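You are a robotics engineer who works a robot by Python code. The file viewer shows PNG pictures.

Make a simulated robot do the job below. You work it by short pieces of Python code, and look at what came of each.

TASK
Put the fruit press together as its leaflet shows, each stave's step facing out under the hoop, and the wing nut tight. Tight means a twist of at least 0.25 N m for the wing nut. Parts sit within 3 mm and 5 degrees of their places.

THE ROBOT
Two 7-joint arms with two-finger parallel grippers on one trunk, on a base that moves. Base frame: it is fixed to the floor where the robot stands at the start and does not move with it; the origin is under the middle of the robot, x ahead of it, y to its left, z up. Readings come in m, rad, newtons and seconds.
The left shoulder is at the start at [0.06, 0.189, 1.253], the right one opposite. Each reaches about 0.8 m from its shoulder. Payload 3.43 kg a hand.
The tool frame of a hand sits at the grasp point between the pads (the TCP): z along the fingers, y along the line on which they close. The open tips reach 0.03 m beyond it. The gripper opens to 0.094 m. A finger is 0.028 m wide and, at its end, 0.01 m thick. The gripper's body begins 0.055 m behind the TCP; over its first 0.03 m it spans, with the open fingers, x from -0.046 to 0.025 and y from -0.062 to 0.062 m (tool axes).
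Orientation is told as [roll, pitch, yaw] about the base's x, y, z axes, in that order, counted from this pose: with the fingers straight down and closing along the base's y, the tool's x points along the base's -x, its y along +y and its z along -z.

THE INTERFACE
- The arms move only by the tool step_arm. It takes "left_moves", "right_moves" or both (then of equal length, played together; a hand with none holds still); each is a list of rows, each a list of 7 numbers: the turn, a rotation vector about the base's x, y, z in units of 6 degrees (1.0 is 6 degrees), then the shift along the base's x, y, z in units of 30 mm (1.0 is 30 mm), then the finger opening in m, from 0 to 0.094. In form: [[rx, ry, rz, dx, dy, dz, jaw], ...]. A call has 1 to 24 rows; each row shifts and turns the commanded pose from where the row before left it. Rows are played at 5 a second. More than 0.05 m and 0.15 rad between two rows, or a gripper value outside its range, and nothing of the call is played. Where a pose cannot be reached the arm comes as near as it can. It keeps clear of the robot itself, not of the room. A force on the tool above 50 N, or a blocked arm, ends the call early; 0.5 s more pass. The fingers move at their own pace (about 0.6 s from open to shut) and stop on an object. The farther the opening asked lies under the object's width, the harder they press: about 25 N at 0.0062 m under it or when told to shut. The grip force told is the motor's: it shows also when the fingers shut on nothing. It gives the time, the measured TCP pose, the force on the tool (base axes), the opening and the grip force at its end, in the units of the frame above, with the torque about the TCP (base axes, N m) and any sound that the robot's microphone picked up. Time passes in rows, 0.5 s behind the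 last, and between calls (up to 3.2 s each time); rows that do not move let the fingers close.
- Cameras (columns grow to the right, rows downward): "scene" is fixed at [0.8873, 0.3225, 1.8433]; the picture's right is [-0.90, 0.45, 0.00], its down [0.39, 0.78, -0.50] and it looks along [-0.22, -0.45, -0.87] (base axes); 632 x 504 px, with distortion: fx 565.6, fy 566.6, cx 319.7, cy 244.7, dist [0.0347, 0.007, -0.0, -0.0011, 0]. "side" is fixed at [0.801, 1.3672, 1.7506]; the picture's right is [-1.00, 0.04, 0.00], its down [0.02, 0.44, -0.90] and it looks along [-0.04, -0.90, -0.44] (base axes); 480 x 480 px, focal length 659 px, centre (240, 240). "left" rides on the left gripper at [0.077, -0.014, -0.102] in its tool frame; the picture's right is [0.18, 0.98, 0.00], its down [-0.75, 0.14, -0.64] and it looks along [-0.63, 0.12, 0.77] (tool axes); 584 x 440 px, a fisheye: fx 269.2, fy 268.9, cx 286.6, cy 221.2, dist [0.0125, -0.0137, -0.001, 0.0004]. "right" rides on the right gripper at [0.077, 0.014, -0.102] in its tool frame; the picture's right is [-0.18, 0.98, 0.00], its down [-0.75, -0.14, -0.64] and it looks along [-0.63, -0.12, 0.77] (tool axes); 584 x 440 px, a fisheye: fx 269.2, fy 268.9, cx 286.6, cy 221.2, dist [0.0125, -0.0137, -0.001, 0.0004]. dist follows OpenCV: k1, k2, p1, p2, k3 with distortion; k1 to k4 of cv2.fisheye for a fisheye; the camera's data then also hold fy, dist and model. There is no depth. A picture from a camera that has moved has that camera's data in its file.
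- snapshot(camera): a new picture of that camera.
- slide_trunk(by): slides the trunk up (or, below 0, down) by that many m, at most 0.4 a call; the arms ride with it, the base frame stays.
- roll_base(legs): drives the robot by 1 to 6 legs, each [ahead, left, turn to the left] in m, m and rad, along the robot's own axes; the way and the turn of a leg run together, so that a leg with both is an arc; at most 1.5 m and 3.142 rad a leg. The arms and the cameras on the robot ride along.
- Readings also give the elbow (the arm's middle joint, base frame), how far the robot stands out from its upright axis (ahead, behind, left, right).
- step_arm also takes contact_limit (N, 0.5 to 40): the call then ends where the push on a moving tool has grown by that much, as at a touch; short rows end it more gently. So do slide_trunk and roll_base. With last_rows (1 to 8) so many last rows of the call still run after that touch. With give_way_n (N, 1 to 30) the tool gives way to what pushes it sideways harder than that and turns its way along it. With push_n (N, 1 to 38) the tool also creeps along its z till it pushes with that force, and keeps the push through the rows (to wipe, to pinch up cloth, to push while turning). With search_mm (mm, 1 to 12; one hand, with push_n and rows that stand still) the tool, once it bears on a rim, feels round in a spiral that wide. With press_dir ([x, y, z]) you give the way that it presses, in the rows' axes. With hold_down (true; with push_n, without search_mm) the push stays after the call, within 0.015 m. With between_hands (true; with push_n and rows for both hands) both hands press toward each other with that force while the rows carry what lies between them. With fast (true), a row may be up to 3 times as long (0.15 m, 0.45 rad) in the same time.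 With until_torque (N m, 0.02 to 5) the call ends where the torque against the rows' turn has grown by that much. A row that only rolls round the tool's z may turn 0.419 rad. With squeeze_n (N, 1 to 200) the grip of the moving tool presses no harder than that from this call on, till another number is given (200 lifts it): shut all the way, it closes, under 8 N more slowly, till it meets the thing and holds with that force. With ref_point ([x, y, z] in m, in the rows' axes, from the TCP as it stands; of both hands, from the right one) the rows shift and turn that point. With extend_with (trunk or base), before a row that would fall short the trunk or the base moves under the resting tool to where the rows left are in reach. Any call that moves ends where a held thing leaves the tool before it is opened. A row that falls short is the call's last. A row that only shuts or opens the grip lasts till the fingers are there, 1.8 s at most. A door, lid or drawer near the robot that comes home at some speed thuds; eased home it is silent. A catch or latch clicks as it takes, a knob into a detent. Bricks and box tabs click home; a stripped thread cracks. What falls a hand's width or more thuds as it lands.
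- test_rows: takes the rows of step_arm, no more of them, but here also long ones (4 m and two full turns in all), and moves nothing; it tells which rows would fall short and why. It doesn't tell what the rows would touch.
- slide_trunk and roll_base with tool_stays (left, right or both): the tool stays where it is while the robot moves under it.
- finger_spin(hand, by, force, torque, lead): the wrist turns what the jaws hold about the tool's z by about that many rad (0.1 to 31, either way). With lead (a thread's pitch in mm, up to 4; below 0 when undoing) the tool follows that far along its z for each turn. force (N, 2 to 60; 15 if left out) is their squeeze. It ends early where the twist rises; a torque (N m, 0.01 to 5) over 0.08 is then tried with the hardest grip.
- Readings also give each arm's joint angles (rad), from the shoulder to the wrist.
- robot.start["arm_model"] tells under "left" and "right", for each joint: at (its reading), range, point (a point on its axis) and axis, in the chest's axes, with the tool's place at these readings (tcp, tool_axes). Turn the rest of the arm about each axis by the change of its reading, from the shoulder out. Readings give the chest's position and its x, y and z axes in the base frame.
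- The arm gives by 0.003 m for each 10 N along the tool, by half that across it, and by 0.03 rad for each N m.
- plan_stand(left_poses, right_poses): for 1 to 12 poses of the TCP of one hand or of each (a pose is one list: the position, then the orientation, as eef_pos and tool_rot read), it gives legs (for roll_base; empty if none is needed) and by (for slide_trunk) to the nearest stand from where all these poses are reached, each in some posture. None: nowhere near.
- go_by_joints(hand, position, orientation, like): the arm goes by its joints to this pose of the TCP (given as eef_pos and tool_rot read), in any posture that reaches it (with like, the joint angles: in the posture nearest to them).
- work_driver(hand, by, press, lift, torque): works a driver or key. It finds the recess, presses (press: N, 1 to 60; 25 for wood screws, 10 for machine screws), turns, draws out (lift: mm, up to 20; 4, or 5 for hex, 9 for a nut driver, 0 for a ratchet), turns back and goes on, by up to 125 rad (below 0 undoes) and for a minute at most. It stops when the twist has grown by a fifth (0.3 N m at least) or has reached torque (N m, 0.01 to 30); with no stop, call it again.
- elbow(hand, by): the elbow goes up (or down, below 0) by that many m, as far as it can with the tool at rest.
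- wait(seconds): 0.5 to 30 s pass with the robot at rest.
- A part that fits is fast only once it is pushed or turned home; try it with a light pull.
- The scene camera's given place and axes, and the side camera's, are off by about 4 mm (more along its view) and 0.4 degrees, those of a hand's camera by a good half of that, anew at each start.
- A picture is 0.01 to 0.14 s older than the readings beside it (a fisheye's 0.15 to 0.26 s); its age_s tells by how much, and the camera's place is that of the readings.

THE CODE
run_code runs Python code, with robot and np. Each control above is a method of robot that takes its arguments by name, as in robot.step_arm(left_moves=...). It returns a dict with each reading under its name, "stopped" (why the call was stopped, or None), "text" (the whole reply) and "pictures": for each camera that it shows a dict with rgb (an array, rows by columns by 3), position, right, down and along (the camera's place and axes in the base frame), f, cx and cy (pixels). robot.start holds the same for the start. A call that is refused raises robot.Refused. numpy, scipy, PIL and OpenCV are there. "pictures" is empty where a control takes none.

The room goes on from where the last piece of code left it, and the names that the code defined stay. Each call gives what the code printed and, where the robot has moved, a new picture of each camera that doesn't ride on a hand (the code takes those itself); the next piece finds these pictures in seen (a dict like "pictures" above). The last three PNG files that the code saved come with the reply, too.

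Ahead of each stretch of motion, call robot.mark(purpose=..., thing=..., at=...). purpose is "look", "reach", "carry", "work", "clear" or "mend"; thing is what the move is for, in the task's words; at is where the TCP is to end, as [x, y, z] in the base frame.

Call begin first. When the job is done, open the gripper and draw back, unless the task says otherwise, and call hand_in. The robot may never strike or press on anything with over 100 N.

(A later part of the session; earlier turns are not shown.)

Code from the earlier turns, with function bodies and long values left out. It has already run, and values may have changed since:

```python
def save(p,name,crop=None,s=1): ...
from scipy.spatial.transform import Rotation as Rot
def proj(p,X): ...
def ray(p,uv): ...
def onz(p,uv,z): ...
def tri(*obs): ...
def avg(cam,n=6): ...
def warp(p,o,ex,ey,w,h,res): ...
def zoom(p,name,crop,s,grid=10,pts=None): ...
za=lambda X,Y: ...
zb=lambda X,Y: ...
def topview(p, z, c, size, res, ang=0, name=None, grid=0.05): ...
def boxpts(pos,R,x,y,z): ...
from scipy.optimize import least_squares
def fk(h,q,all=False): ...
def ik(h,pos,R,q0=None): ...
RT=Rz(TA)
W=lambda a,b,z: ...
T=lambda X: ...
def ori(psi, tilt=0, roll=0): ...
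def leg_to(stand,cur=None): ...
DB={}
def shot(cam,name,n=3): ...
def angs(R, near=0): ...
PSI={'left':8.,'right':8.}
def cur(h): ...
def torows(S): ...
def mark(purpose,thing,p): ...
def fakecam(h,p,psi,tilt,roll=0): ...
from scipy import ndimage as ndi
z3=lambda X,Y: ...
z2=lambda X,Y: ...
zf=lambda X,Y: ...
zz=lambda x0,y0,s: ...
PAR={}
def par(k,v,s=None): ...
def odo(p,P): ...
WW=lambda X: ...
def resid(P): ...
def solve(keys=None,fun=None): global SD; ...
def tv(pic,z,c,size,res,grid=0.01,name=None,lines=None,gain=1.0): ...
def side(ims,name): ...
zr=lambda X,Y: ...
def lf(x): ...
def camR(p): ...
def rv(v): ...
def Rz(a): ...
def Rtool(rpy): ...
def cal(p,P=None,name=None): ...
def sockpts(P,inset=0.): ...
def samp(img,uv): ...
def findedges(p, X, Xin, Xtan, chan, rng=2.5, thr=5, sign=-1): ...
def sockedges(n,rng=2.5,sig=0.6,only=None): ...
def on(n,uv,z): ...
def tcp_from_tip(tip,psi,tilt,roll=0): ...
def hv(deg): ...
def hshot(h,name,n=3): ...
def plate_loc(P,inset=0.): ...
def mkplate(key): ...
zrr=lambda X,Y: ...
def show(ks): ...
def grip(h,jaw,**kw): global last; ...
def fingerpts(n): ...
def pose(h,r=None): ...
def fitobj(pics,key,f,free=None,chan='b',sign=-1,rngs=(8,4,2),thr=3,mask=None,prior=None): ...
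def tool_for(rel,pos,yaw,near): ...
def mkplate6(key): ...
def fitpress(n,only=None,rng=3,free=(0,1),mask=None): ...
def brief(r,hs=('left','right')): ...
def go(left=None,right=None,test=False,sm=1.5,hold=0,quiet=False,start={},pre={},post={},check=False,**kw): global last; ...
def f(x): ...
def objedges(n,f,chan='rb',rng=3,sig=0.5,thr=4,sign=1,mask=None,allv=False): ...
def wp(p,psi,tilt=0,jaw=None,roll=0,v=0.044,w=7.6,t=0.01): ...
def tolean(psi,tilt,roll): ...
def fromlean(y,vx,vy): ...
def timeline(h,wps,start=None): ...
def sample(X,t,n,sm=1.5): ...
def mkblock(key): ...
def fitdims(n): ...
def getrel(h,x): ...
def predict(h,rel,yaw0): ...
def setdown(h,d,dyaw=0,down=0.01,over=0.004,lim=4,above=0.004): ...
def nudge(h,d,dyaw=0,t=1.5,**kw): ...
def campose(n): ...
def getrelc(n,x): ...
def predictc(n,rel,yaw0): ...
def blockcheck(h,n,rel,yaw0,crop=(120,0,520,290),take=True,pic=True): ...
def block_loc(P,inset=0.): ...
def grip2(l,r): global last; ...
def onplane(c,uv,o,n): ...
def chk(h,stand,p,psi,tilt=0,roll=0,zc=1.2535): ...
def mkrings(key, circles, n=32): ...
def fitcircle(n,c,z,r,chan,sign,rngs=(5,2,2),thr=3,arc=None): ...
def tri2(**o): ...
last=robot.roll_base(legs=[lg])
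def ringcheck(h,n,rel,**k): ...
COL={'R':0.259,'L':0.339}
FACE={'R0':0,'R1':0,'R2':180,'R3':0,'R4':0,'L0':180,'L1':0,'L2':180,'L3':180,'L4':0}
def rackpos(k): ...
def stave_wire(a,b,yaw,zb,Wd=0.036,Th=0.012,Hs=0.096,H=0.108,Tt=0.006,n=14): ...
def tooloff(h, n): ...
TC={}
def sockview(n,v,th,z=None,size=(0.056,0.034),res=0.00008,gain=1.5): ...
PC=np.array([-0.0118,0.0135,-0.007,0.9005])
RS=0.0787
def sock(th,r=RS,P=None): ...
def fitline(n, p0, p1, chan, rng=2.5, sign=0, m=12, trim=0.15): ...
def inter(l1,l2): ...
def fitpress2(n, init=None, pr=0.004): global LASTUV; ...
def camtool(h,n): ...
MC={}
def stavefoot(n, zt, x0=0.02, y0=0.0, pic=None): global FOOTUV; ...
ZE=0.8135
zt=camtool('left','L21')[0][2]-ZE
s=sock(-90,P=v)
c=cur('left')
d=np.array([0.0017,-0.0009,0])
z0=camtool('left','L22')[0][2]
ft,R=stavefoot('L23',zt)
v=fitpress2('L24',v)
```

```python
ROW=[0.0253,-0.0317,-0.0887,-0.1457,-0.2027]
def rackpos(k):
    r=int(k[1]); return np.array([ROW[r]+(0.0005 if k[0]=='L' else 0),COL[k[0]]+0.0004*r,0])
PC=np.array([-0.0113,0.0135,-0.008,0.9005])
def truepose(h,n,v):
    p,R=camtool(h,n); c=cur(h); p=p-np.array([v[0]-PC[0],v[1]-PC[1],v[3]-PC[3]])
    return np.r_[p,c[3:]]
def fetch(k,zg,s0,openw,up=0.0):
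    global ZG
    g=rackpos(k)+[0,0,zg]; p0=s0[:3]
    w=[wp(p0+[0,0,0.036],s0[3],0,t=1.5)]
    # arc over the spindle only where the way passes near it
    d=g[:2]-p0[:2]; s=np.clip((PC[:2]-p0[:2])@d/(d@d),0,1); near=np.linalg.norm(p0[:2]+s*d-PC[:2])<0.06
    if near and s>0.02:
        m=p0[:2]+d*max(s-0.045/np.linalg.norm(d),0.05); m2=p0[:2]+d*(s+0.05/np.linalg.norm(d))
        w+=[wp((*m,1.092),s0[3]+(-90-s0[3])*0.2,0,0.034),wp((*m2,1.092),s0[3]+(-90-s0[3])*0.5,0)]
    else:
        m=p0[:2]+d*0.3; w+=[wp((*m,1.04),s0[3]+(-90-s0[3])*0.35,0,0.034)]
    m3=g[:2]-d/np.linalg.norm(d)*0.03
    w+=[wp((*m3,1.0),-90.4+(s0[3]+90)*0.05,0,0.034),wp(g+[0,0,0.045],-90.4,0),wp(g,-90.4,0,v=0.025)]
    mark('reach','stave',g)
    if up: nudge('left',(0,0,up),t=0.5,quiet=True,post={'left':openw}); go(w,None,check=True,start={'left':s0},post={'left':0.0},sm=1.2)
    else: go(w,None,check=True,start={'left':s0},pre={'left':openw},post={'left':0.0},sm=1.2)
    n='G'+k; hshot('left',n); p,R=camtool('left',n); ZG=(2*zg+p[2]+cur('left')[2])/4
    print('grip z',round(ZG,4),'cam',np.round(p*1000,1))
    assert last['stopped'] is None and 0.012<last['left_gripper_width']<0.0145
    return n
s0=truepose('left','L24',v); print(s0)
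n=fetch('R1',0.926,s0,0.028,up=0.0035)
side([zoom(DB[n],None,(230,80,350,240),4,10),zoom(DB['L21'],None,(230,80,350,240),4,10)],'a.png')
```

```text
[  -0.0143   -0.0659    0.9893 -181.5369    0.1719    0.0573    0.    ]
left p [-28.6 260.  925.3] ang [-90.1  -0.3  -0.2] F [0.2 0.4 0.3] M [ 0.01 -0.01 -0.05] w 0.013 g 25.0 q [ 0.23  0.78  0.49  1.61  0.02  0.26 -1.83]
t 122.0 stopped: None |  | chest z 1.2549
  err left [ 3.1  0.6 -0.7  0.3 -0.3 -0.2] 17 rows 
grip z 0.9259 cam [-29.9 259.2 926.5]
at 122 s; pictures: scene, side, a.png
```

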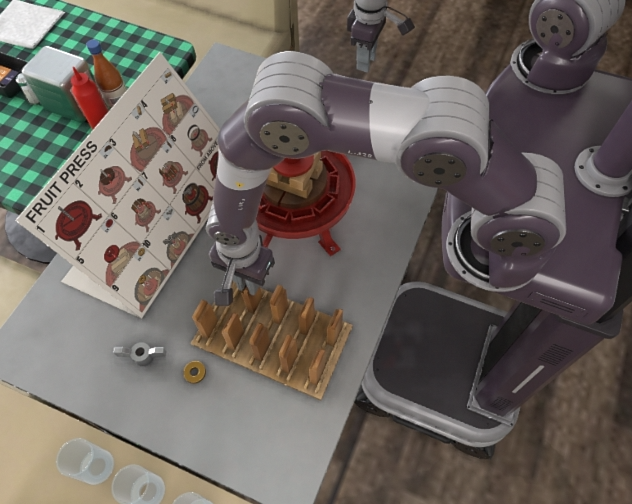

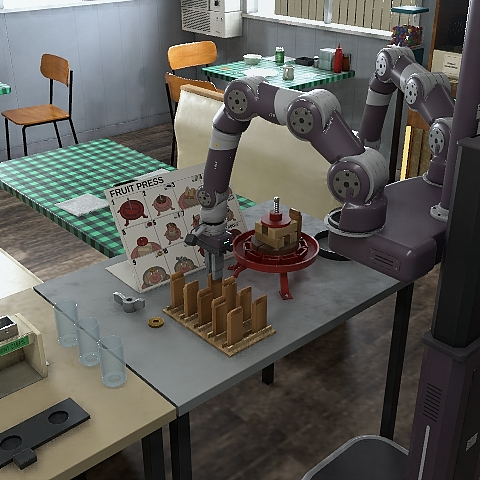

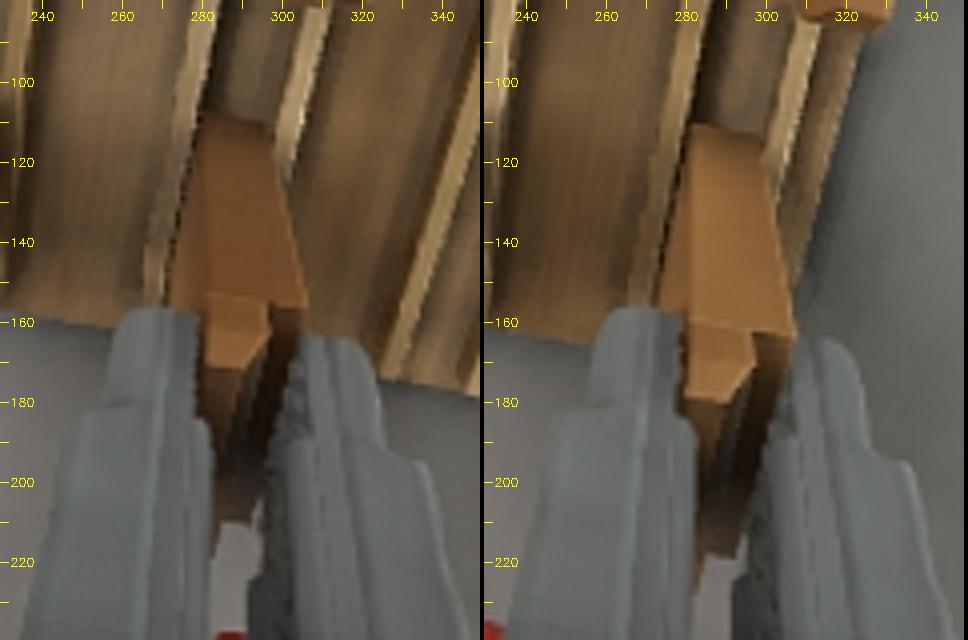

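```python
INS=0.0718
def carry(k,th,side_):
    global ZT_,VV
    c=cur('left'); zh=ZG+INS+0.0195+0.008; ps=((th-FACE[k]+180)%360-180)-90+np.degrees(PC[2])
    if ps>60: ps-=360
    zt_=zh+0.008; w=[wp(c[:3]+[0,0,0.028],c[3],0,v=0.025)]
    if k[0]=='L' and any(q[0]=='R' and abs(int(q[1])-int(k[1]))<=2 for q in LEFT if q!=k): w.append(wp((c[0],c[1]-0.015,max(zt_,ZG+0.118)),c[3],0))
    else: w.append(wp((c[0]+0.003,min(c[1]-0.02,0.24) if k[0]=='R' else 0.25,max(zt_,ZG+0.112)),c[3]+(ps-c[3])*0.08,0))
    thu=th if side_=='back' else th%360
    angs_=[a for a in([45,0] if side_=='back' else [135,180]) if (a>thu+20 if side_=='back' else a<thu-20)]
    for i,a in enumerate(angs_): w.append(wp(sock(a,0.1 if abs(a-90)>60 else 0.103)+[0,0,zt_],c[3]+(ps-c[3])*(0.1+0.8*(i+1)/(len(angs_)+1)),0))
    lead=0 if not angs_ else (8 if side_=='back' else -8)
    w+=[wp(sock(th+lead,0.098)+[0,0,zt_-0.002],ps+lead*0.5,0),wp(sock(th)+[0,0,zh],ps,0,v=0.018)]
    mark('carry','stave',sock(th)+[0,0,ZG+INS])
    go(w,None,check=True,sm=1.3); LEFT.remove(k)
    assert last['stopped'] is None
    return look(k,th,'H')
def look(k,th,tag):
    n=tag+k; hshot('left',n); v=fitpress2(n); ft,R=stavefoot(n,ZG-ZE); s=sock(th,P=v); d=s-ft; d[2]=0
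    ps=angs(R,PSI['left'])[0]; want=th-FACE[k]-90+np.degrees(v[2]); dy=(want-ps+180)%360-180; hgt=ft[2]-v[3]
    print('to socket',np.round(d[:2]*1000,1),'dyaw',round(dy,2),'edge above rim',round(hgt*1000,1),'tool lean',np.round(angs(R,ps)[1:],2))
    zoom(DB[n],'a.png',(200,40,380,200),4,10,pts=np.r_[FOOTUV,LASTUV])
    return d,dy,hgt,v
LEFT=[c+str(r) for c in'RL' for r in range(5)]; LEFT.remove('R0')
d,dy,hgt,v=carry('R1',-54,'back')
```

```text
left p [  31.4  -50.9 1026.5] ang [-144.5    0.5    0.1] F [ 0.   0.4 -0.1] M [-0.01 -0.01 -0.01] w 0.013 g 24.8 q [-0.48  0.83  0.26  1.31 -0.01  0.74 -2.03]
t 125.7 stopped: None |  | chest z 1.2565
  err left [-3.  -0.3  1.3 -0.   0.5  0.1] 14 rows 
HR1 press [ -8.6  14.5  -7.3 901.2] n 43 score 30.1 med 0.13
foot in tool: x 20.6 y -2.5 thick 14.4 y up -1.0 res 0.0 0.14
to socket [ 4.7 -0.5] dyaw 0.11 edge above rim 11.8 tool lean [0.26 0.09]
at 126 s; pictures: scene, side, a.png
```

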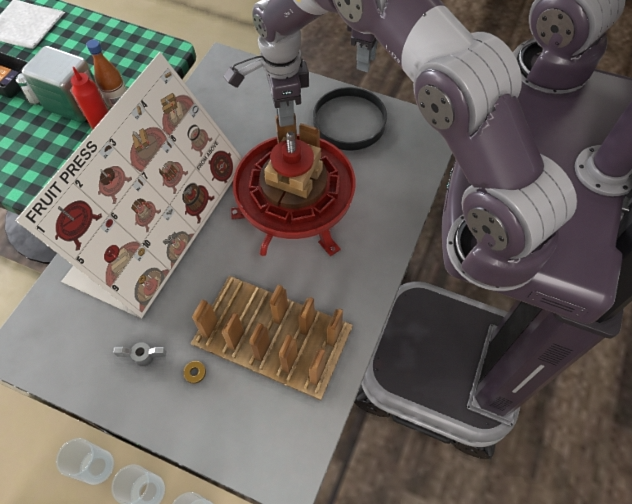

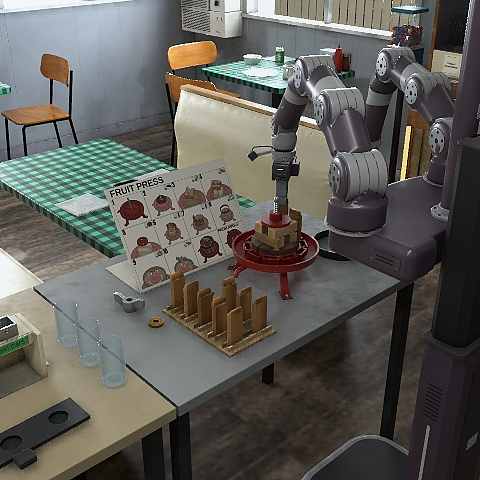

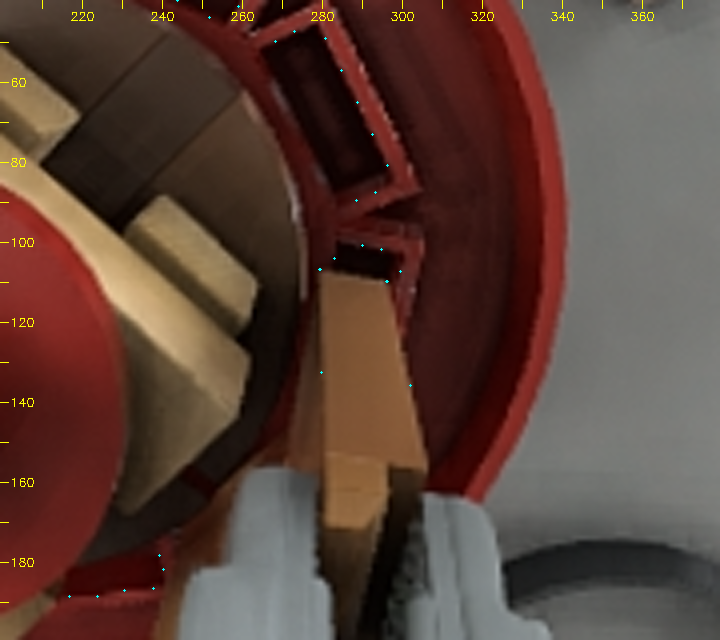

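```python
def insert(k,th,d,dy,hgt):
    c=cur('left'); dn=hgt+0.0153
    go([wp(c[:3]+d+[0,0,-(hgt-0.0075)],c[3]+dy,c[4],roll=c[5],v=0.004),wp(c[:3]+d+[0,0,-dn-0.005],c[3]+dy,c[4],roll=c[5],v=0.0045)],None,contact_limit=7,sm=0.6)
    n='I'+k; hshot('left',n); v=fitpress2(n); p,R=camtool('left',n); rest=(p[2]-v[3])-(ZG+INS-0.9005)
    rel=Rz(-np.radians(th)-v[2])@(p-np.array([v[0],v[1],0]))
    print('above floor',round(rest*1000,1),'tool r,t',np.round(rel[:2]*1000,1))
    zoom(DB[n],'a.png',(200,40,380,220),4,10)
    return truepose('left',n,v),rest
s0,rest=insert('R1',-54,d,dy,hgt)
```

```text
left p [  37.8  -50.2 1015.7] ang [-144.5    0.5    0.1] F [ 0.4 -0.1  0.9] M [ 0.02 -0.01  0.  ] w 0.013 g 25.5 q [-0.48  0.87  0.25  1.27 -0.01  0.74 -2.04]
t 127.4 stopped: stopped in row 6 (left hand): the force on the tool changed by as much as was asked; the commanded pose now lies on the row's line, as far along as the tool got |  | chest z 1.2564
  err left [ 1.7  1.2 21.3 -0.1  0.   0. ] 9 rows 
IR1 press [ -8.6  14.1  -7.8 901.2] n 32 score 25.4 med 0.14
above floor 17.2 tool r,t [81.2  0.7]
at 127 s; pictures: scene, side, a.png
```

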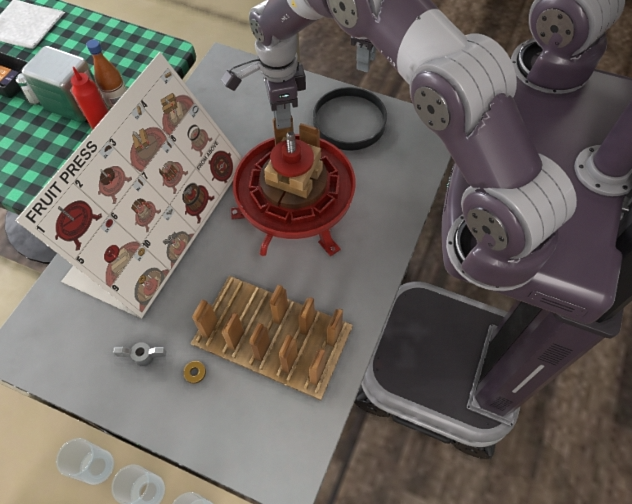

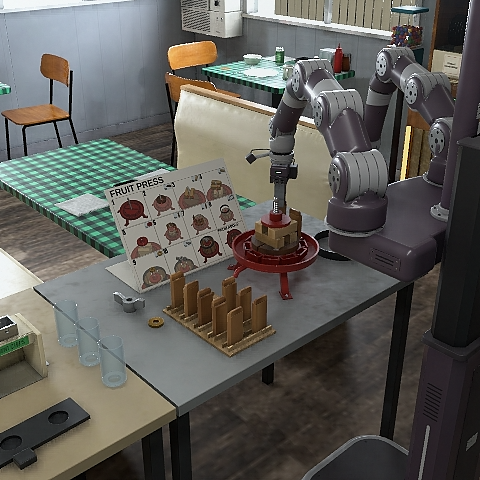

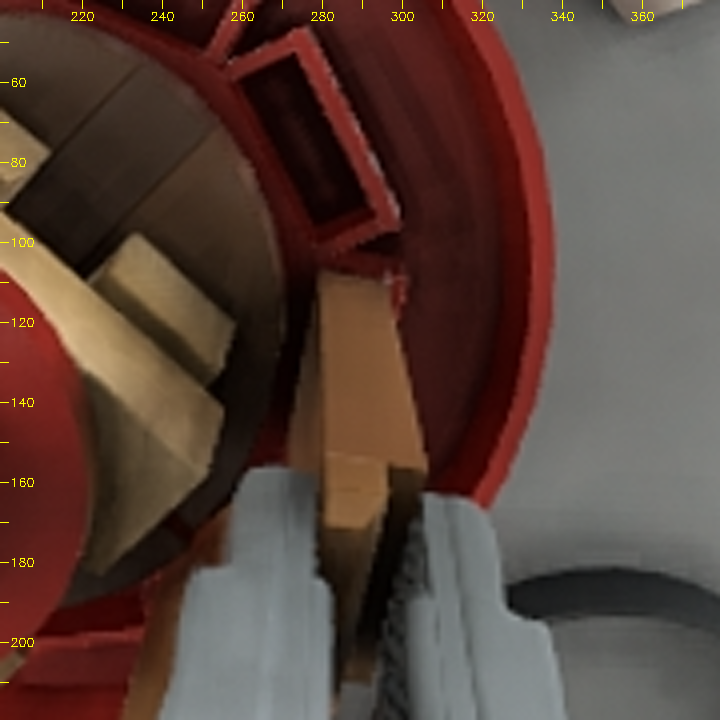

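```python
d,dy,hgt,v=look('R1',-54,'J')
u=hv(-54); print('radial,tangential',d@u*1000,d@np.cross([0,0,1.],u)*1000)
zoom(DB['JR1'],'a.png',(265,90,315,130),20,5,pts=np.r_[proj(cal('JR1'),WW(sockpts(dict(PAR,press=v)))),FOOTUV]);
```

```text
JR1 press [ -8.6  14.1  -8.  901.2] n 32 score 25.3 med 0.15
foot in tool: x 20.4 y -2.6 thick 14.2 y up -1.0 res 0.08 0.22
to socket [-2.2 -1.8] dyaw 0.03 edge above rim 1.9 tool lean [0.37 0.08]
radial,tangential 0.18410594800023095 -2.821592507213137
at 127 s; pictures: a.png
```

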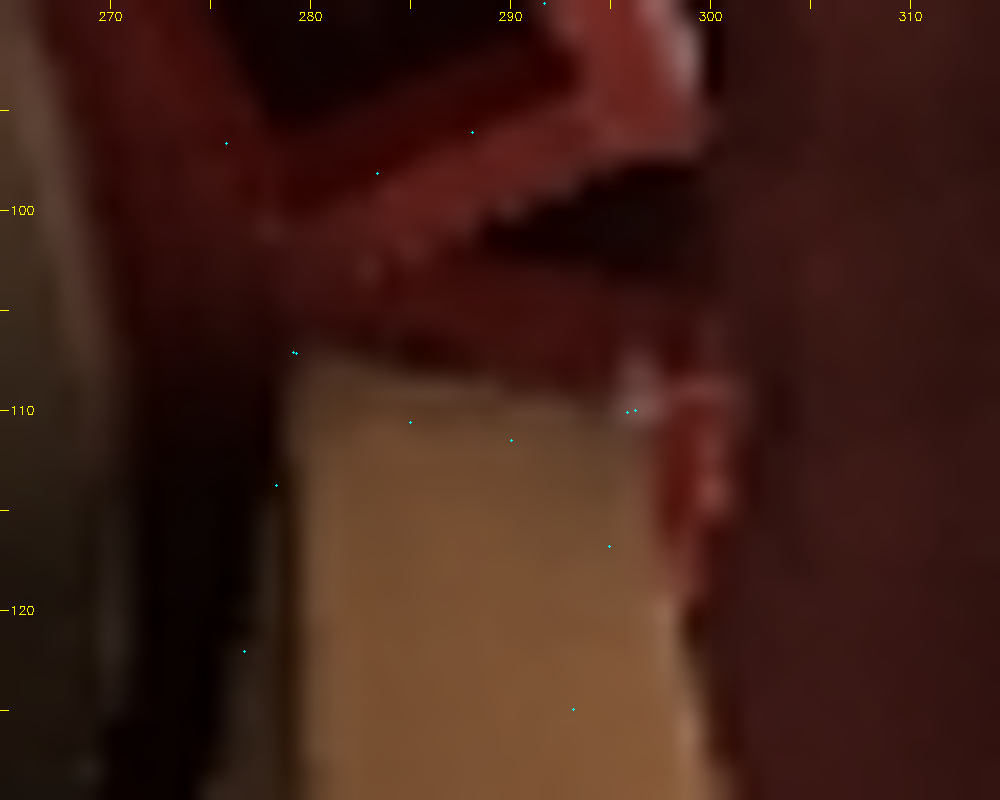

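```python
def insert(k,th,d,dy,hgt,tag='I'):
    c=cur('left'); dn=hgt+0.0153; z1=max(0.0045-hgt,-(hgt-0.006)) if hgt>0.006 else 0.0035-hgt
    go([wp(c[:3]+d+[0,0,z1],c[3]+dy,c[4],roll=c[5],v=0.003,t=1.3),wp(c[:3]+d+[0,0,-dn-0.005],c[3]+dy,c[4],roll=c[5],v=0.004)],None,contact_limit=7,sm=0.5)
    n=tag+k; hshot('left',n); v=fitpress2(n); p,R=camtool('left',n); rest=(p[2]-v[3])-(ZG+INS-0.9005)
    rel=Rz(-np.radians(th)-v[2])@(p-np.array([v[0],v[1],0]))
    print('above floor',round(rest*1000,1),'tool r,t',np.round(rel[:2]*1000,1))
    zoom(DB[n],'a.png',(200,40,380,220),4,10)
    return truepose('left',n,v),rest
s0,rest=insert('R1',-54,d,0,hgt,'K')
```

```text
left p [ 36.4 -52.5 997.8] ang [-144.6    0.6    0.2] F [0.3 0.8 0.5] M [ 0.04 -0.1   0.  ] w 0.013 g 24.7 q [-0.48  0.9   0.27  1.26 -0.02  0.71 -2.03]
t 129.6 stopped: stopped in row 8 (left hand): the force on the tool changed by as much as was asked; the commanded pose now lies on the row's line, as far along as the tool got |  | chest z 1.2564
  err left [ 0.7 -0.5  4.3 -0.1  0.1  0.1] 8 rows 
KR1 press [ -8.4  14.7  -7.7 901.1] n 35 score 24.9 med 0.16
above floor -0.7 tool r,t [81.1 -3.2]
at 130 s; pictures: scene, side, a.png
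```

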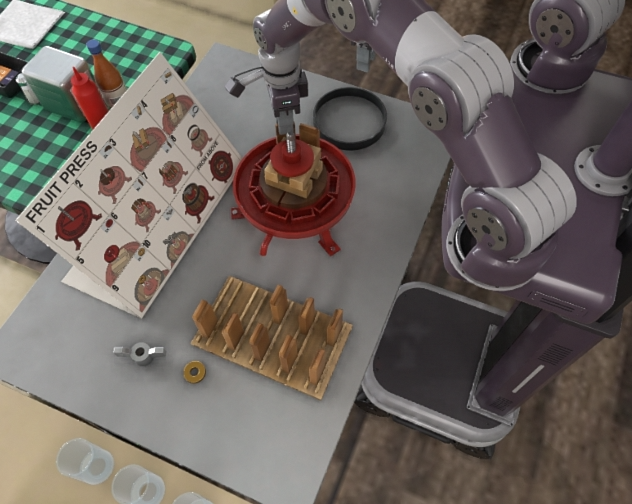

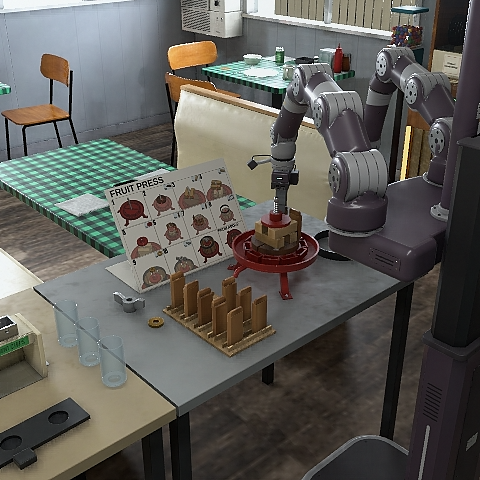

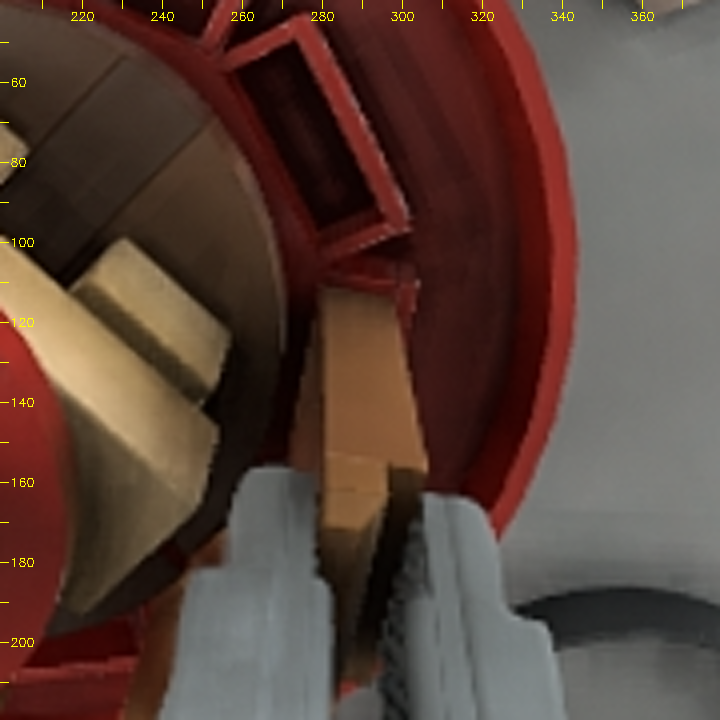

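```python
def fetch(k,zg,s0,openw):
    global ZG
    g=rackpos(k)+[0,0,zg]; p0=s0[:3]
    w=[wp(p0+[0,0,0.036],s0[3],0,t=1.6)]
    d=g[:2]-p0[:2]; s=np.clip((PC[:2]-p0[:2])@d/(d@d),0,1); near=np.linalg.norm(p0[:2]+s*d-PC[:2])<0.06
    if near and s>0.02:
        m=p0[:2]+d*max(s-0.045/np.linalg.norm(d),0.05); m2=p0[:2]+d*(s+0.05/np.linalg.norm(d))
        w+=[wp((*m,1.092),s0[3]+(-90-s0[3])*0.2,0),wp((*m2,1.092),s0[3]+(-90-s0[3])*0.5,0,0.034)]
    else:
        m=p0[:2]+d*0.15; m2=p0[:2]+d*0.5; w+=[wp((*m,1.048),s0[3]+(-90-s0[3])*0.15,0),wp((*m2,1.04),s0[3]+(-90-s0[3])*0.55,0,0.034)]
    m3=g[:2]-d/np.linalg.norm(d)*0.03
    w+=[wp((*m3,1.0),-90.4+(s0[3]+90)*0.05,0,0.034),wp(g+[0,0,0.045],-90.4,0),wp(g,-90.4,0,v=0.025)]
    mark('reach','stave',g)
    go(w,None,check=True,start={'left':s0},pre={'left':openw},post={'left':0.0},sm=1.2)
    n='G'+k; hshot('left',n); p,R=camtool('left',n); ZG=(2*zg+p[2]+cur('left')[2])/4
    print('grip z',round(ZG,4),'cam',np.round(p*1000,1))
    assert last['stopped'] is None and 0.012<last['left_gripper_width']<0.0145
    return n
def carry(k,th,side_):
    c=cur('left'); zh=ZG+INS+0.0153+0.013; ps=((th-FACE[k]+180)%360-180)-90+np.degrees(PC[2])
    if ps>60: ps-=360
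    zt_=zh+0.012; w=[wp(c[:3]+[0,0,0.028],c[3],0,v=0.025)]
    if k[0]=='L' and any(q[0]=='R' and abs(int(q[1])-int(k[1]))<=2 for q in LEFT if q!=k): w.append(wp((c[0],c[1]-0.012,ZG+0.122),c[3],0))
    else: w.append(wp((c[0]+0.003,0.24 if k[0]=='R' else 0.25,max(zt_,ZG+0.114)),c[3]+(ps-c[3])*0.08,0))
    thu=th if side_=='back' else th%360
    angs_=[a for a in([45,0] if side_=='back' else [135,180]) if (a>thu+20 if side_=='back' else a<thu-20)]
    for i,a in enumerate(angs_): w.append(wp(sock(a,0.1 if abs(a-90)>60 else 0.103)+[0,0,zt_],c[3]+(ps-c[3])*(0.1+0.8*(i+1)/(len(angs_)+1)),0))
    lead=0 if not angs_ else (8 if side_=='back' else -8)
    w+=[wp(sock(th+lead,0.1 if lead else 0.115)+[0,0,zt_],ps+lead*0.5,0),wp(sock(th,RS+0.001)+[0,0,zt_-0.002],ps,0,v=0.025),wp(sock(th,RS+0.001)+[0,0,zh],ps,0,v=0.012)]
    mark('carry','stave',sock(th)+[0,0,ZG+INS])
    go(w,None,check=True,sm=1.2); LEFT.remove(k)
    assert last['stopped'] is None
    return look(k,th,'H')
def lineup(k,th,d,dy,hgt):
    assert np.linalg.norm(d)<0.008 and abs(dy)<2.5 and 0.007<hgt<0.02
    c=cur('left')
    go([wp(c[:3]+d+[0,0,-0.002],c[3]+dy,c[4],roll=c[5],v=0.005),wp(c[:3]+d+[0,0,-(hgt-0.0055)],c[3]+dy,c[4],roll=c[5],v=0.005)],None,sm=0.5,quiet=True)
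    return look(k,th,'J')
def insert(k,th,d,dy,hgt,tag='I'):
    assert np.linalg.norm(d)<0.004
    c=cur('left'); dn=hgt+0.0153; z1=0 if hgt>0.003 else 0.0035-hgt; w=[]
    if np.linalg.norm(d)>0.00025 or z1>0: w.append(wp(c[:3]+d+[0,0,z1],c[3]+dy,c[4],roll=c[5],v=0.003,t=1))
    else: d=d*0; dy=0
    go(w+[wp(c[:3]+d+[0,0,-dn-0.005],c[3]+dy,c[4],roll=c[5],v=0.004)],None,contact_limit=7,sm=0.4)
    n=tag+k; hshot('left',n); v=fitpress2(n); p,R=camtool('left',n); rest=(p[2]-v[3])-(ZG+INS-0.9005)
    rel=Rz(-np.radians(th)-v[2])@(p-np.array([v[0],v[1],0]))
    print('above floor',round(rest*1000,1),'tool r,t',np.round(rel[:2]*1000,1))
    zoom(DB[n],'a.png',(200,40,380,220),3,10)
    return truepose('left',n,v),rest
n=fetch('R3',0.918,s0,0.017)
d,dy,hgt,v=carry('R3',-18,'back')
zoom(DB['HR3'],'b.png',(100,40,400,260),3,10);
```

```text
left p [-144.4  261.7  921.4] ang [-90.3  -0.5  -0.2] F [0.1 0.2 2.3] M [ 0.12 -0.05  0.01] w 0.0131 g 25.6 q [ 0.35  0.37  1.04  1.68  0.2   0.05 -2.13]
t 134.1 stopped: None |  | chest z 1.2562
  err left [ 1.3  1.5  3.4  0.1 -0.5 -0.2] 15 rows 
grip z 0.9198 cam [-144.3  259.6  922. ]
left p [  66.3  -11.4 1018.2] ang [-108.2    0.3    0.1] F [-0.2  0.3  0.4] M [-0.    0.01 -0.01] w 0.0131 g 25.6 q [-0.38  1.04 -0.06  1.41 -0.01  0.75 -1.5 ]
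t 137.7 stopped: None |  | chest z 1.2575
  err left [ 2.   0.4 -1.7  0.2  0.3  0.1] 15 rows 
HR3 press [ -8.2  15.   -7.  900.4] n 42 score 28.3 med 0.18
foot in tool: x 20.2 y -1.4 thick 13.4 y up -0.3 res 0.05 0.16
to socket [0.8 0.2] dyaw -0.15 edge above rim 10.7 tool lean [0.37 0.07]
at 138 s; pictures: scene, side, a.png, b.png
```

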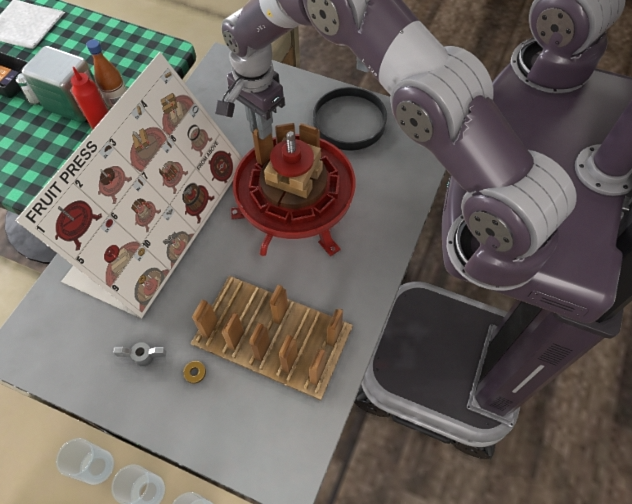

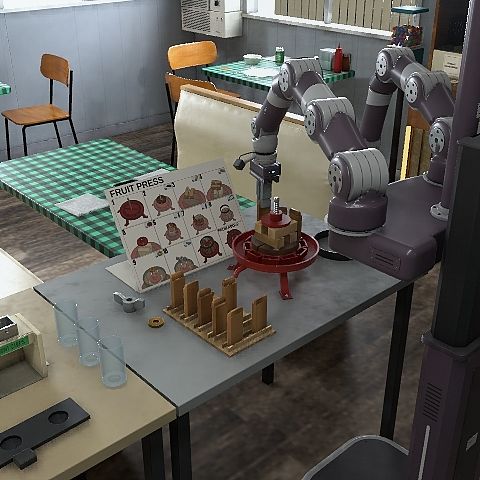

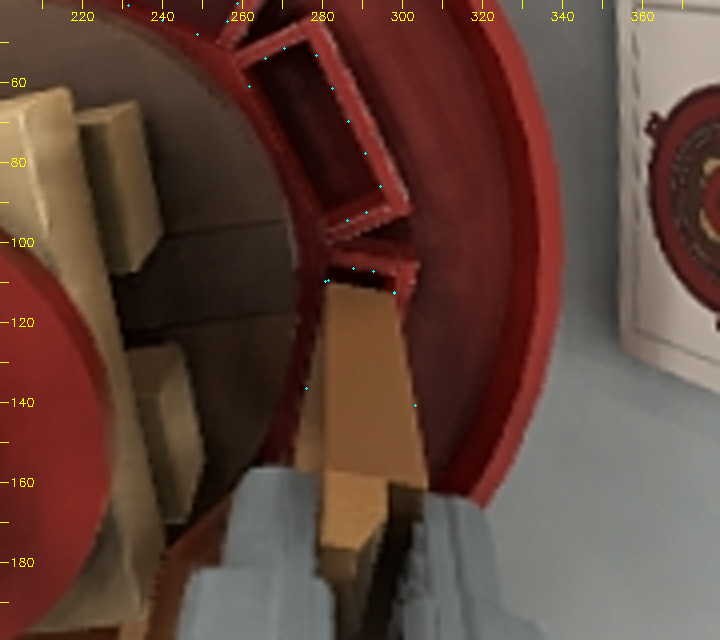

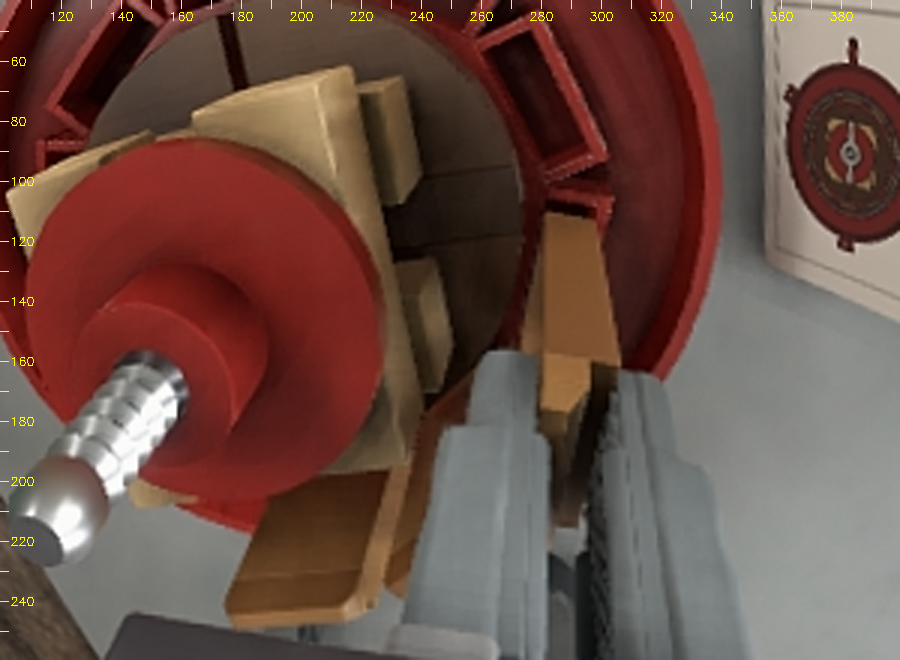

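```python
def seat(k,th,d,dy,hgt):
    d,dy,hgt,v=lineup(k,th,d,dy,hgt)
    return insert(k,th,d,dy,hgt)
s0,rest=seat('R3',-18,d,dy,hgt)
```

```text
JR3 press [ -8.   14.4  -7.2 899.8] n 38 score 25.3 med 0.16
foot in tool: x 20.2 y -1.3 thick 14.0 y up -0.2 res 0.1 0.18
to socket [-0.7  0. ] dyaw -0.19 edge above rim 6.6 tool lean [ 0.32 -0.03]
left p [ 65.4 -12.  995.3] ang [-108.6    0.5    0.1] F [1.6 0.7 0.4] M [ 0.08 -0.14  0.05] w 0.0131 g 24.9 q [-0.38  1.08 -0.04  1.39 -0.01  0.71 -1.51]
t 140.8 stopped: stopped in row 9 (left hand): the force on the tool changed by as much as was asked; the commanded pose now lies on the row's line, as far along as the tool got |  | chest z 1.2574
  err left [-2.2 -0.7  8.7 -0.2  0.2  0.1] 9 rows 
IR3 press [ -9.5  15.   -8.7 900.8] n 40 score 24.7 med 0.2
above floor 1.9 tool r,t [79.1 -2. ]
at 141 s; pictures: scene, side, a.png
```

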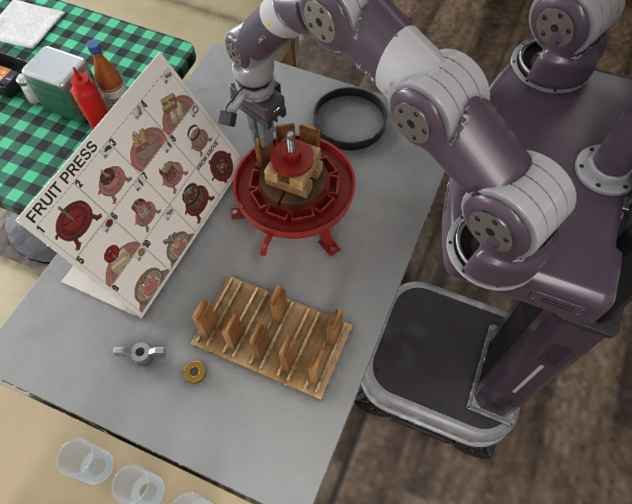

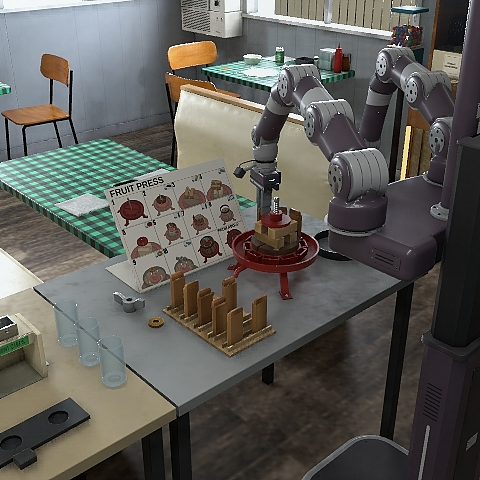

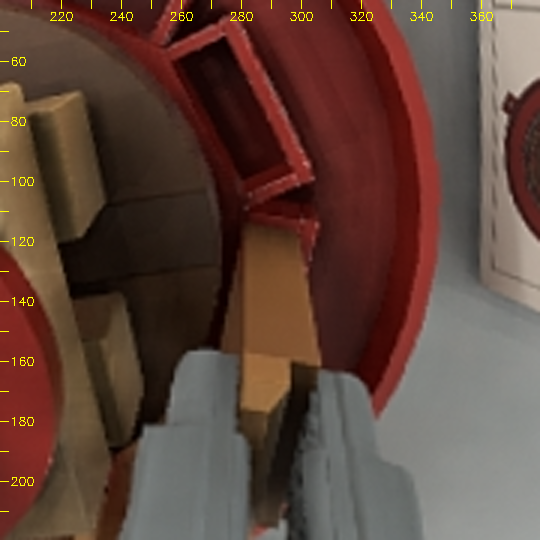

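```python
def fetch2(k,zg,s0,openw):
    global ZG
    n=fetch(k,zg,s0,openw); ZG=0.2*zg+0.4*camtool('left',n)[0][2]+0.4*cur('left')[2]; return n
n=fetch2('R4',0.918,s0,0.026)
d,dy,hgt,v=carry('R4',18,'back')
```

```text
left p [-198.9  264.7  915.5] ang [-90.7  -0.2  -0.6] F [ 2.1 -0.9 -0.2] M [-0.02 -0.31  0.  ] w 0.0144 g 25.2 q [ 0.44  0.65  0.66  2.11 -0.04 -0.29 -1.99]
t 146.2 stopped: None |  | chest z 1.2571
  err left [ 3.8  4.1 -2.5 -0.3 -0.2 -0.6] 16 rows 
grip z 0.9167 cam [-198.9  264.1  915.5]
left p [  63.5   36.9 1021.8] ang [-72.    0.3   0.5] F [-0.3  0.9  6.9] M [ 0.06  0.08 -0.04] w 0.014 g 24.9 q [-0.29  0.89  0.15  1.38  0.    0.73 -0.98]
t 149.6 stopped: None |  | chest z 1.256
  err left [-1.2 -0.6  5.7  0.5  0.3  0.5] 15 rows 
HR4 press [-10.3  15.4  -9.3 900.6] n 60 score 38.4 med 0.22
foot in tool: x 17.6 y -0.0 thick 14.7 y up -0.7 res 0.1 0.43
to socket [2.8 5.3] dyaw -0.4 edge above rim 18.3 tool lean [0.1  0.52]
at 150 s; pictures: scene, side, a.png
```

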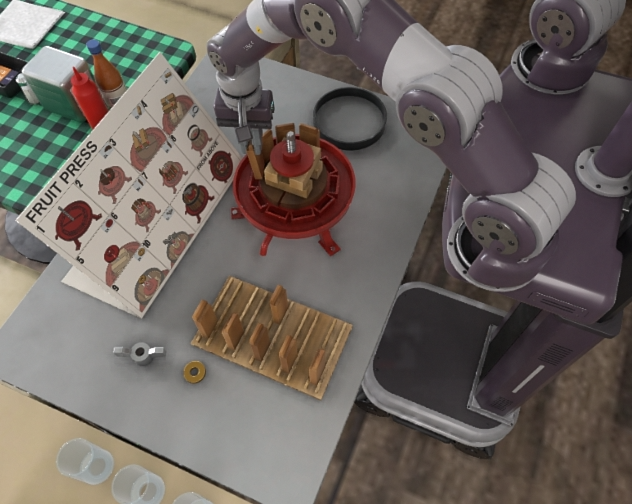

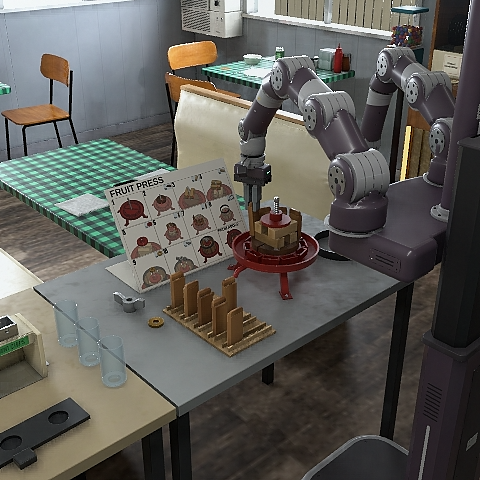

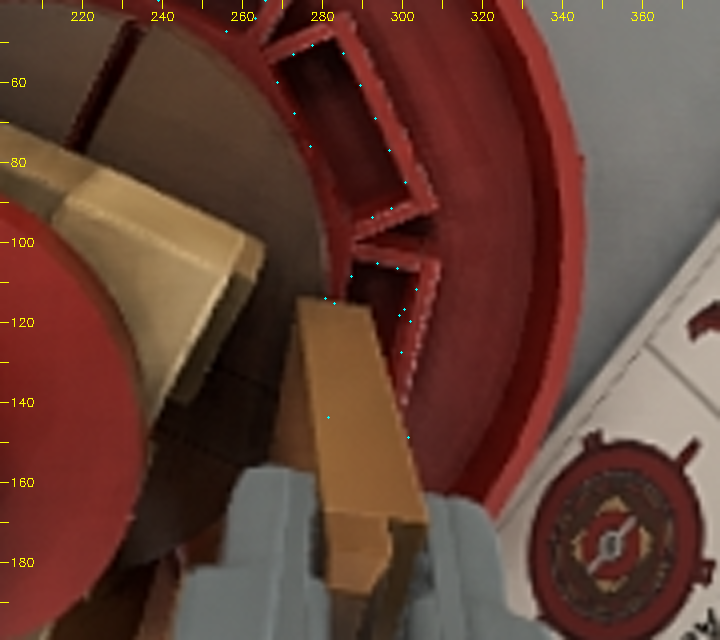

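```python
def stavefoot(n,zt,x0=0.020,y0=None,pic=None):
    p,R=camtool('left',n); c=cal(n); pj=lambda *t:proj(c,WW(p+R@np.array(t)))
    def back(uv,z):
        d=ray(c,uv)@RT; o=T(c['position']); return R.T@(o+d*(z-(o-p)@R[:,2])/(d@R[:,2])-p)
    G=ndi.gaussian_filter(DB[n]['rgb'][...,1].astype(float),0.6); ztop=0.036; best=None
    for x in np.arange(0.012,0.029,0.001):
        for y in np.arange(-0.009,0.0091,0.001):
            yy=lambda z:y*(z-0.015)/(zt-0.015)
            zs=np.linspace(zt-0.004,zt-0.045,6)
            I=[(x-0.0015,y+o,zt) for o in(-.004,0,.004)]+[(x,yy(z)+0.0055,z) for z in zs]; Oo=[(x+0.0015,y+o,zt) for o in(-.004,0,.004)]+[(x,yy(z)+0.0085,z) for z in zs]
            uv=proj(c,WW(p+np.array(I+Oo)@R.T)); g=ndi.map_coordinates(G,[uv[:,1],uv[:,0]],order=1); df=g[:9]-g[9:]; sc=df[:3].min()+df[3:].mean()
            if best is None or sc>best[0]: best=(sc,x,y)
    x0,y0=best[1:]; yt=y0*(zt-0.06-0.015)/(zt-0.015)
    for rg in(2.5,1.5):
        b0,b1,s1=pj(x0,y0-.007,zt),pj(x0,y0+.007,zt),pj(x0,yt+.007,zt-.06)
        lb=fitline(n,b0,b1,'g',rg,1,m=8,trim=.25); lr=fitline(n,b1,s1,'g',rg,1,trim=.08)
        q=back(inter(lb,lr),zt); mid=back((lb[0]+lb[1])/2,zt); x0,y0=mid[0],q[1]-0.0071; yt=back(lr[1],zt-.06)[1]-0.0071
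    ll=fitline(n,pj(x0,y0-.007,zt),pj(x0,yt-.007,zt-.06),'g',1.5,-1,trim=.08); ql=back(inter(lb,ll),zt)
    global FOOTUV,FOOT; FOOT=(x0,y0,np.degrees((y0-yt)/0.06))
    print('foot in tool: x',round(x0*1e3,1),'y',round(y0*1e3,1),'thick',round((q[1]-ql[1])*1e3,1),'lean deg',round(FOOT[2],2),'res',round(lb[2],2),round(lr[2],2))
    FOOTUV=np.array([*lb[:2],*lr[:2],*ll[:2]])
    return p+R@np.array([x0-0.019,y0,zt]),R
d,dy,hgt,v=look('R4',18,'H')
mark('mend','stave',sock(18)+[0,0,ZG+INS])
c=cur('left')
go([wp(c[:3]+[0,0,0.007],c[3],c[4],roll=c[5],t=1),wp(c[:3]+hv(18)*0.007+[0,0,0.007],c[3],c[4],roll=c[5],t=1)],None,sm=0.5)
d,dy,hgt,v=look('R4',18,'H2')
```

```text
HR4 press [-10.3  15.4  -9.1 900.6] n 60 score 38.5 med 0.21
foot in tool: x 17.2 y -5.9 thick 14.8 lean deg -4.43 res 0.1 0.15
to socket [8.3 7.4] dyaw -0.39 edge above rim 18.3 tool lean [0.1  0.52]
left p [  71.    38.2 1025.3] ang [-72.1   0.    0.6] F [-0.3  0.7 -1.3] M [-0.01  0.02  0.  ] w 0.014 g 25.1 q [-0.28  0.89  0.14  1.36  0.01  0.76 -0.99]
t 150.7 stopped: None |  | chest z 1.2559
  err left [ 0.9 -0.9 -3.5 -0.1 -0.3  0.1] 3 rows 
H2R4 press [-10.1  14.1  -8.5 901.5] n 59 score 38.2 med 0.2
foot in tool: x 17.3 y -5.9 thick 15.0 lean deg -4.28 res 0.1 0.1
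to socket [0.4 4.8] dyaw -0.39 edge above rim 21.9 tool lean [0.13 0.52]
at 151 s; pictures: scene, side, a.png
```

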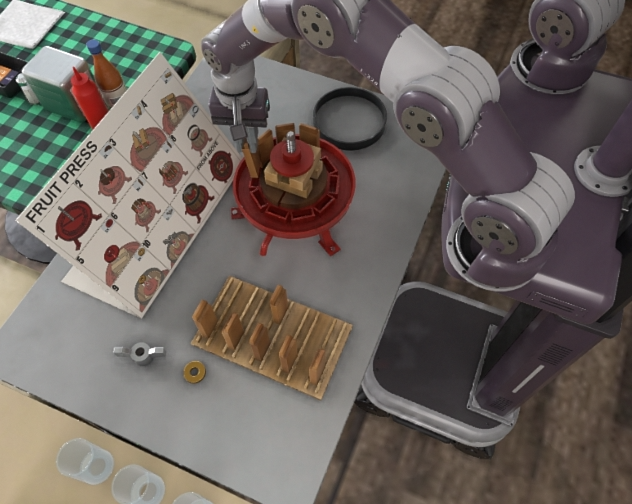

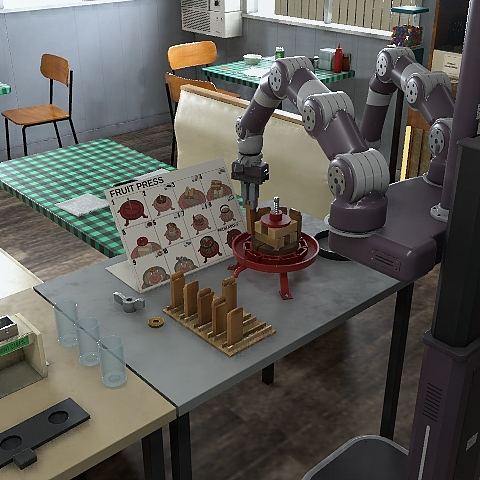

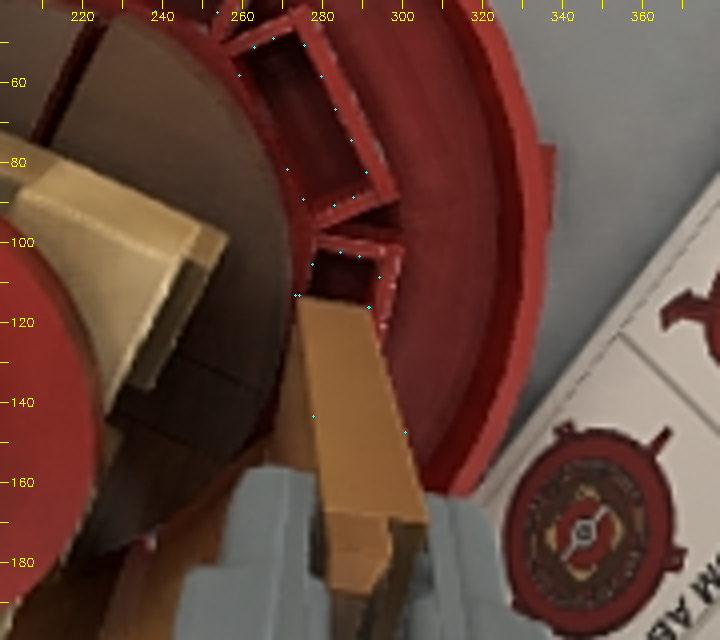

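```python
def upright(k,th,d,dy,hgt,goal=-0.8,h1=0.0115):
    c=cur('left'); loc=np.array([FOOT[0]-0.019,FOOT[1],ZG-ZE]); R0=ori(*c[3:6]); rl=FOOT[2]-goal
    R1=ori(c[3]+dy,c[4],rl); p=c[:3]+R0@loc+d+[0,0,h1-hgt]-R1@loc
    go([wp(np.r_[p[:2],c[2]],c[3]+dy,c[4],roll=rl,v=0.006,w=2.5),wp(p,c[3]+dy,c[4],roll=rl,v=0.008)],None,sm=0.7)
    return look(k,th,'U')
d,dy,hgt,v=upright('R4',18,d,dy,hgt)
```

```text
left p [  63.9   40.4 1015. ] ang [-72.4  -0.1  -3.3] F [-0.2  0.2 -0.2] M [-0.02  0.02 -0.02] w 0.014 g 25.1 q [-0.29  0.85  0.18  1.44 -0.05  0.62 -0.93]
t 152.1 stopped: None |  | chest z 1.2559
  err left [-0.7 -0.4 -0.2  0.1 -0.1  0.2] 4 rows 
UR4 press [-11.   16.3  -6.8 900.9] n 56 score 35.1 med 0.21
foot in tool: x 17.3 y -5.9 thick 15.0 lean deg -4.26 res 0.1 0.1
to socket [-0.   0.1] dyaw 0.04 edge above rim 12.4 tool lean [-0.01 -3.35]
at 152 s; pictures: scene, side, a.png
```

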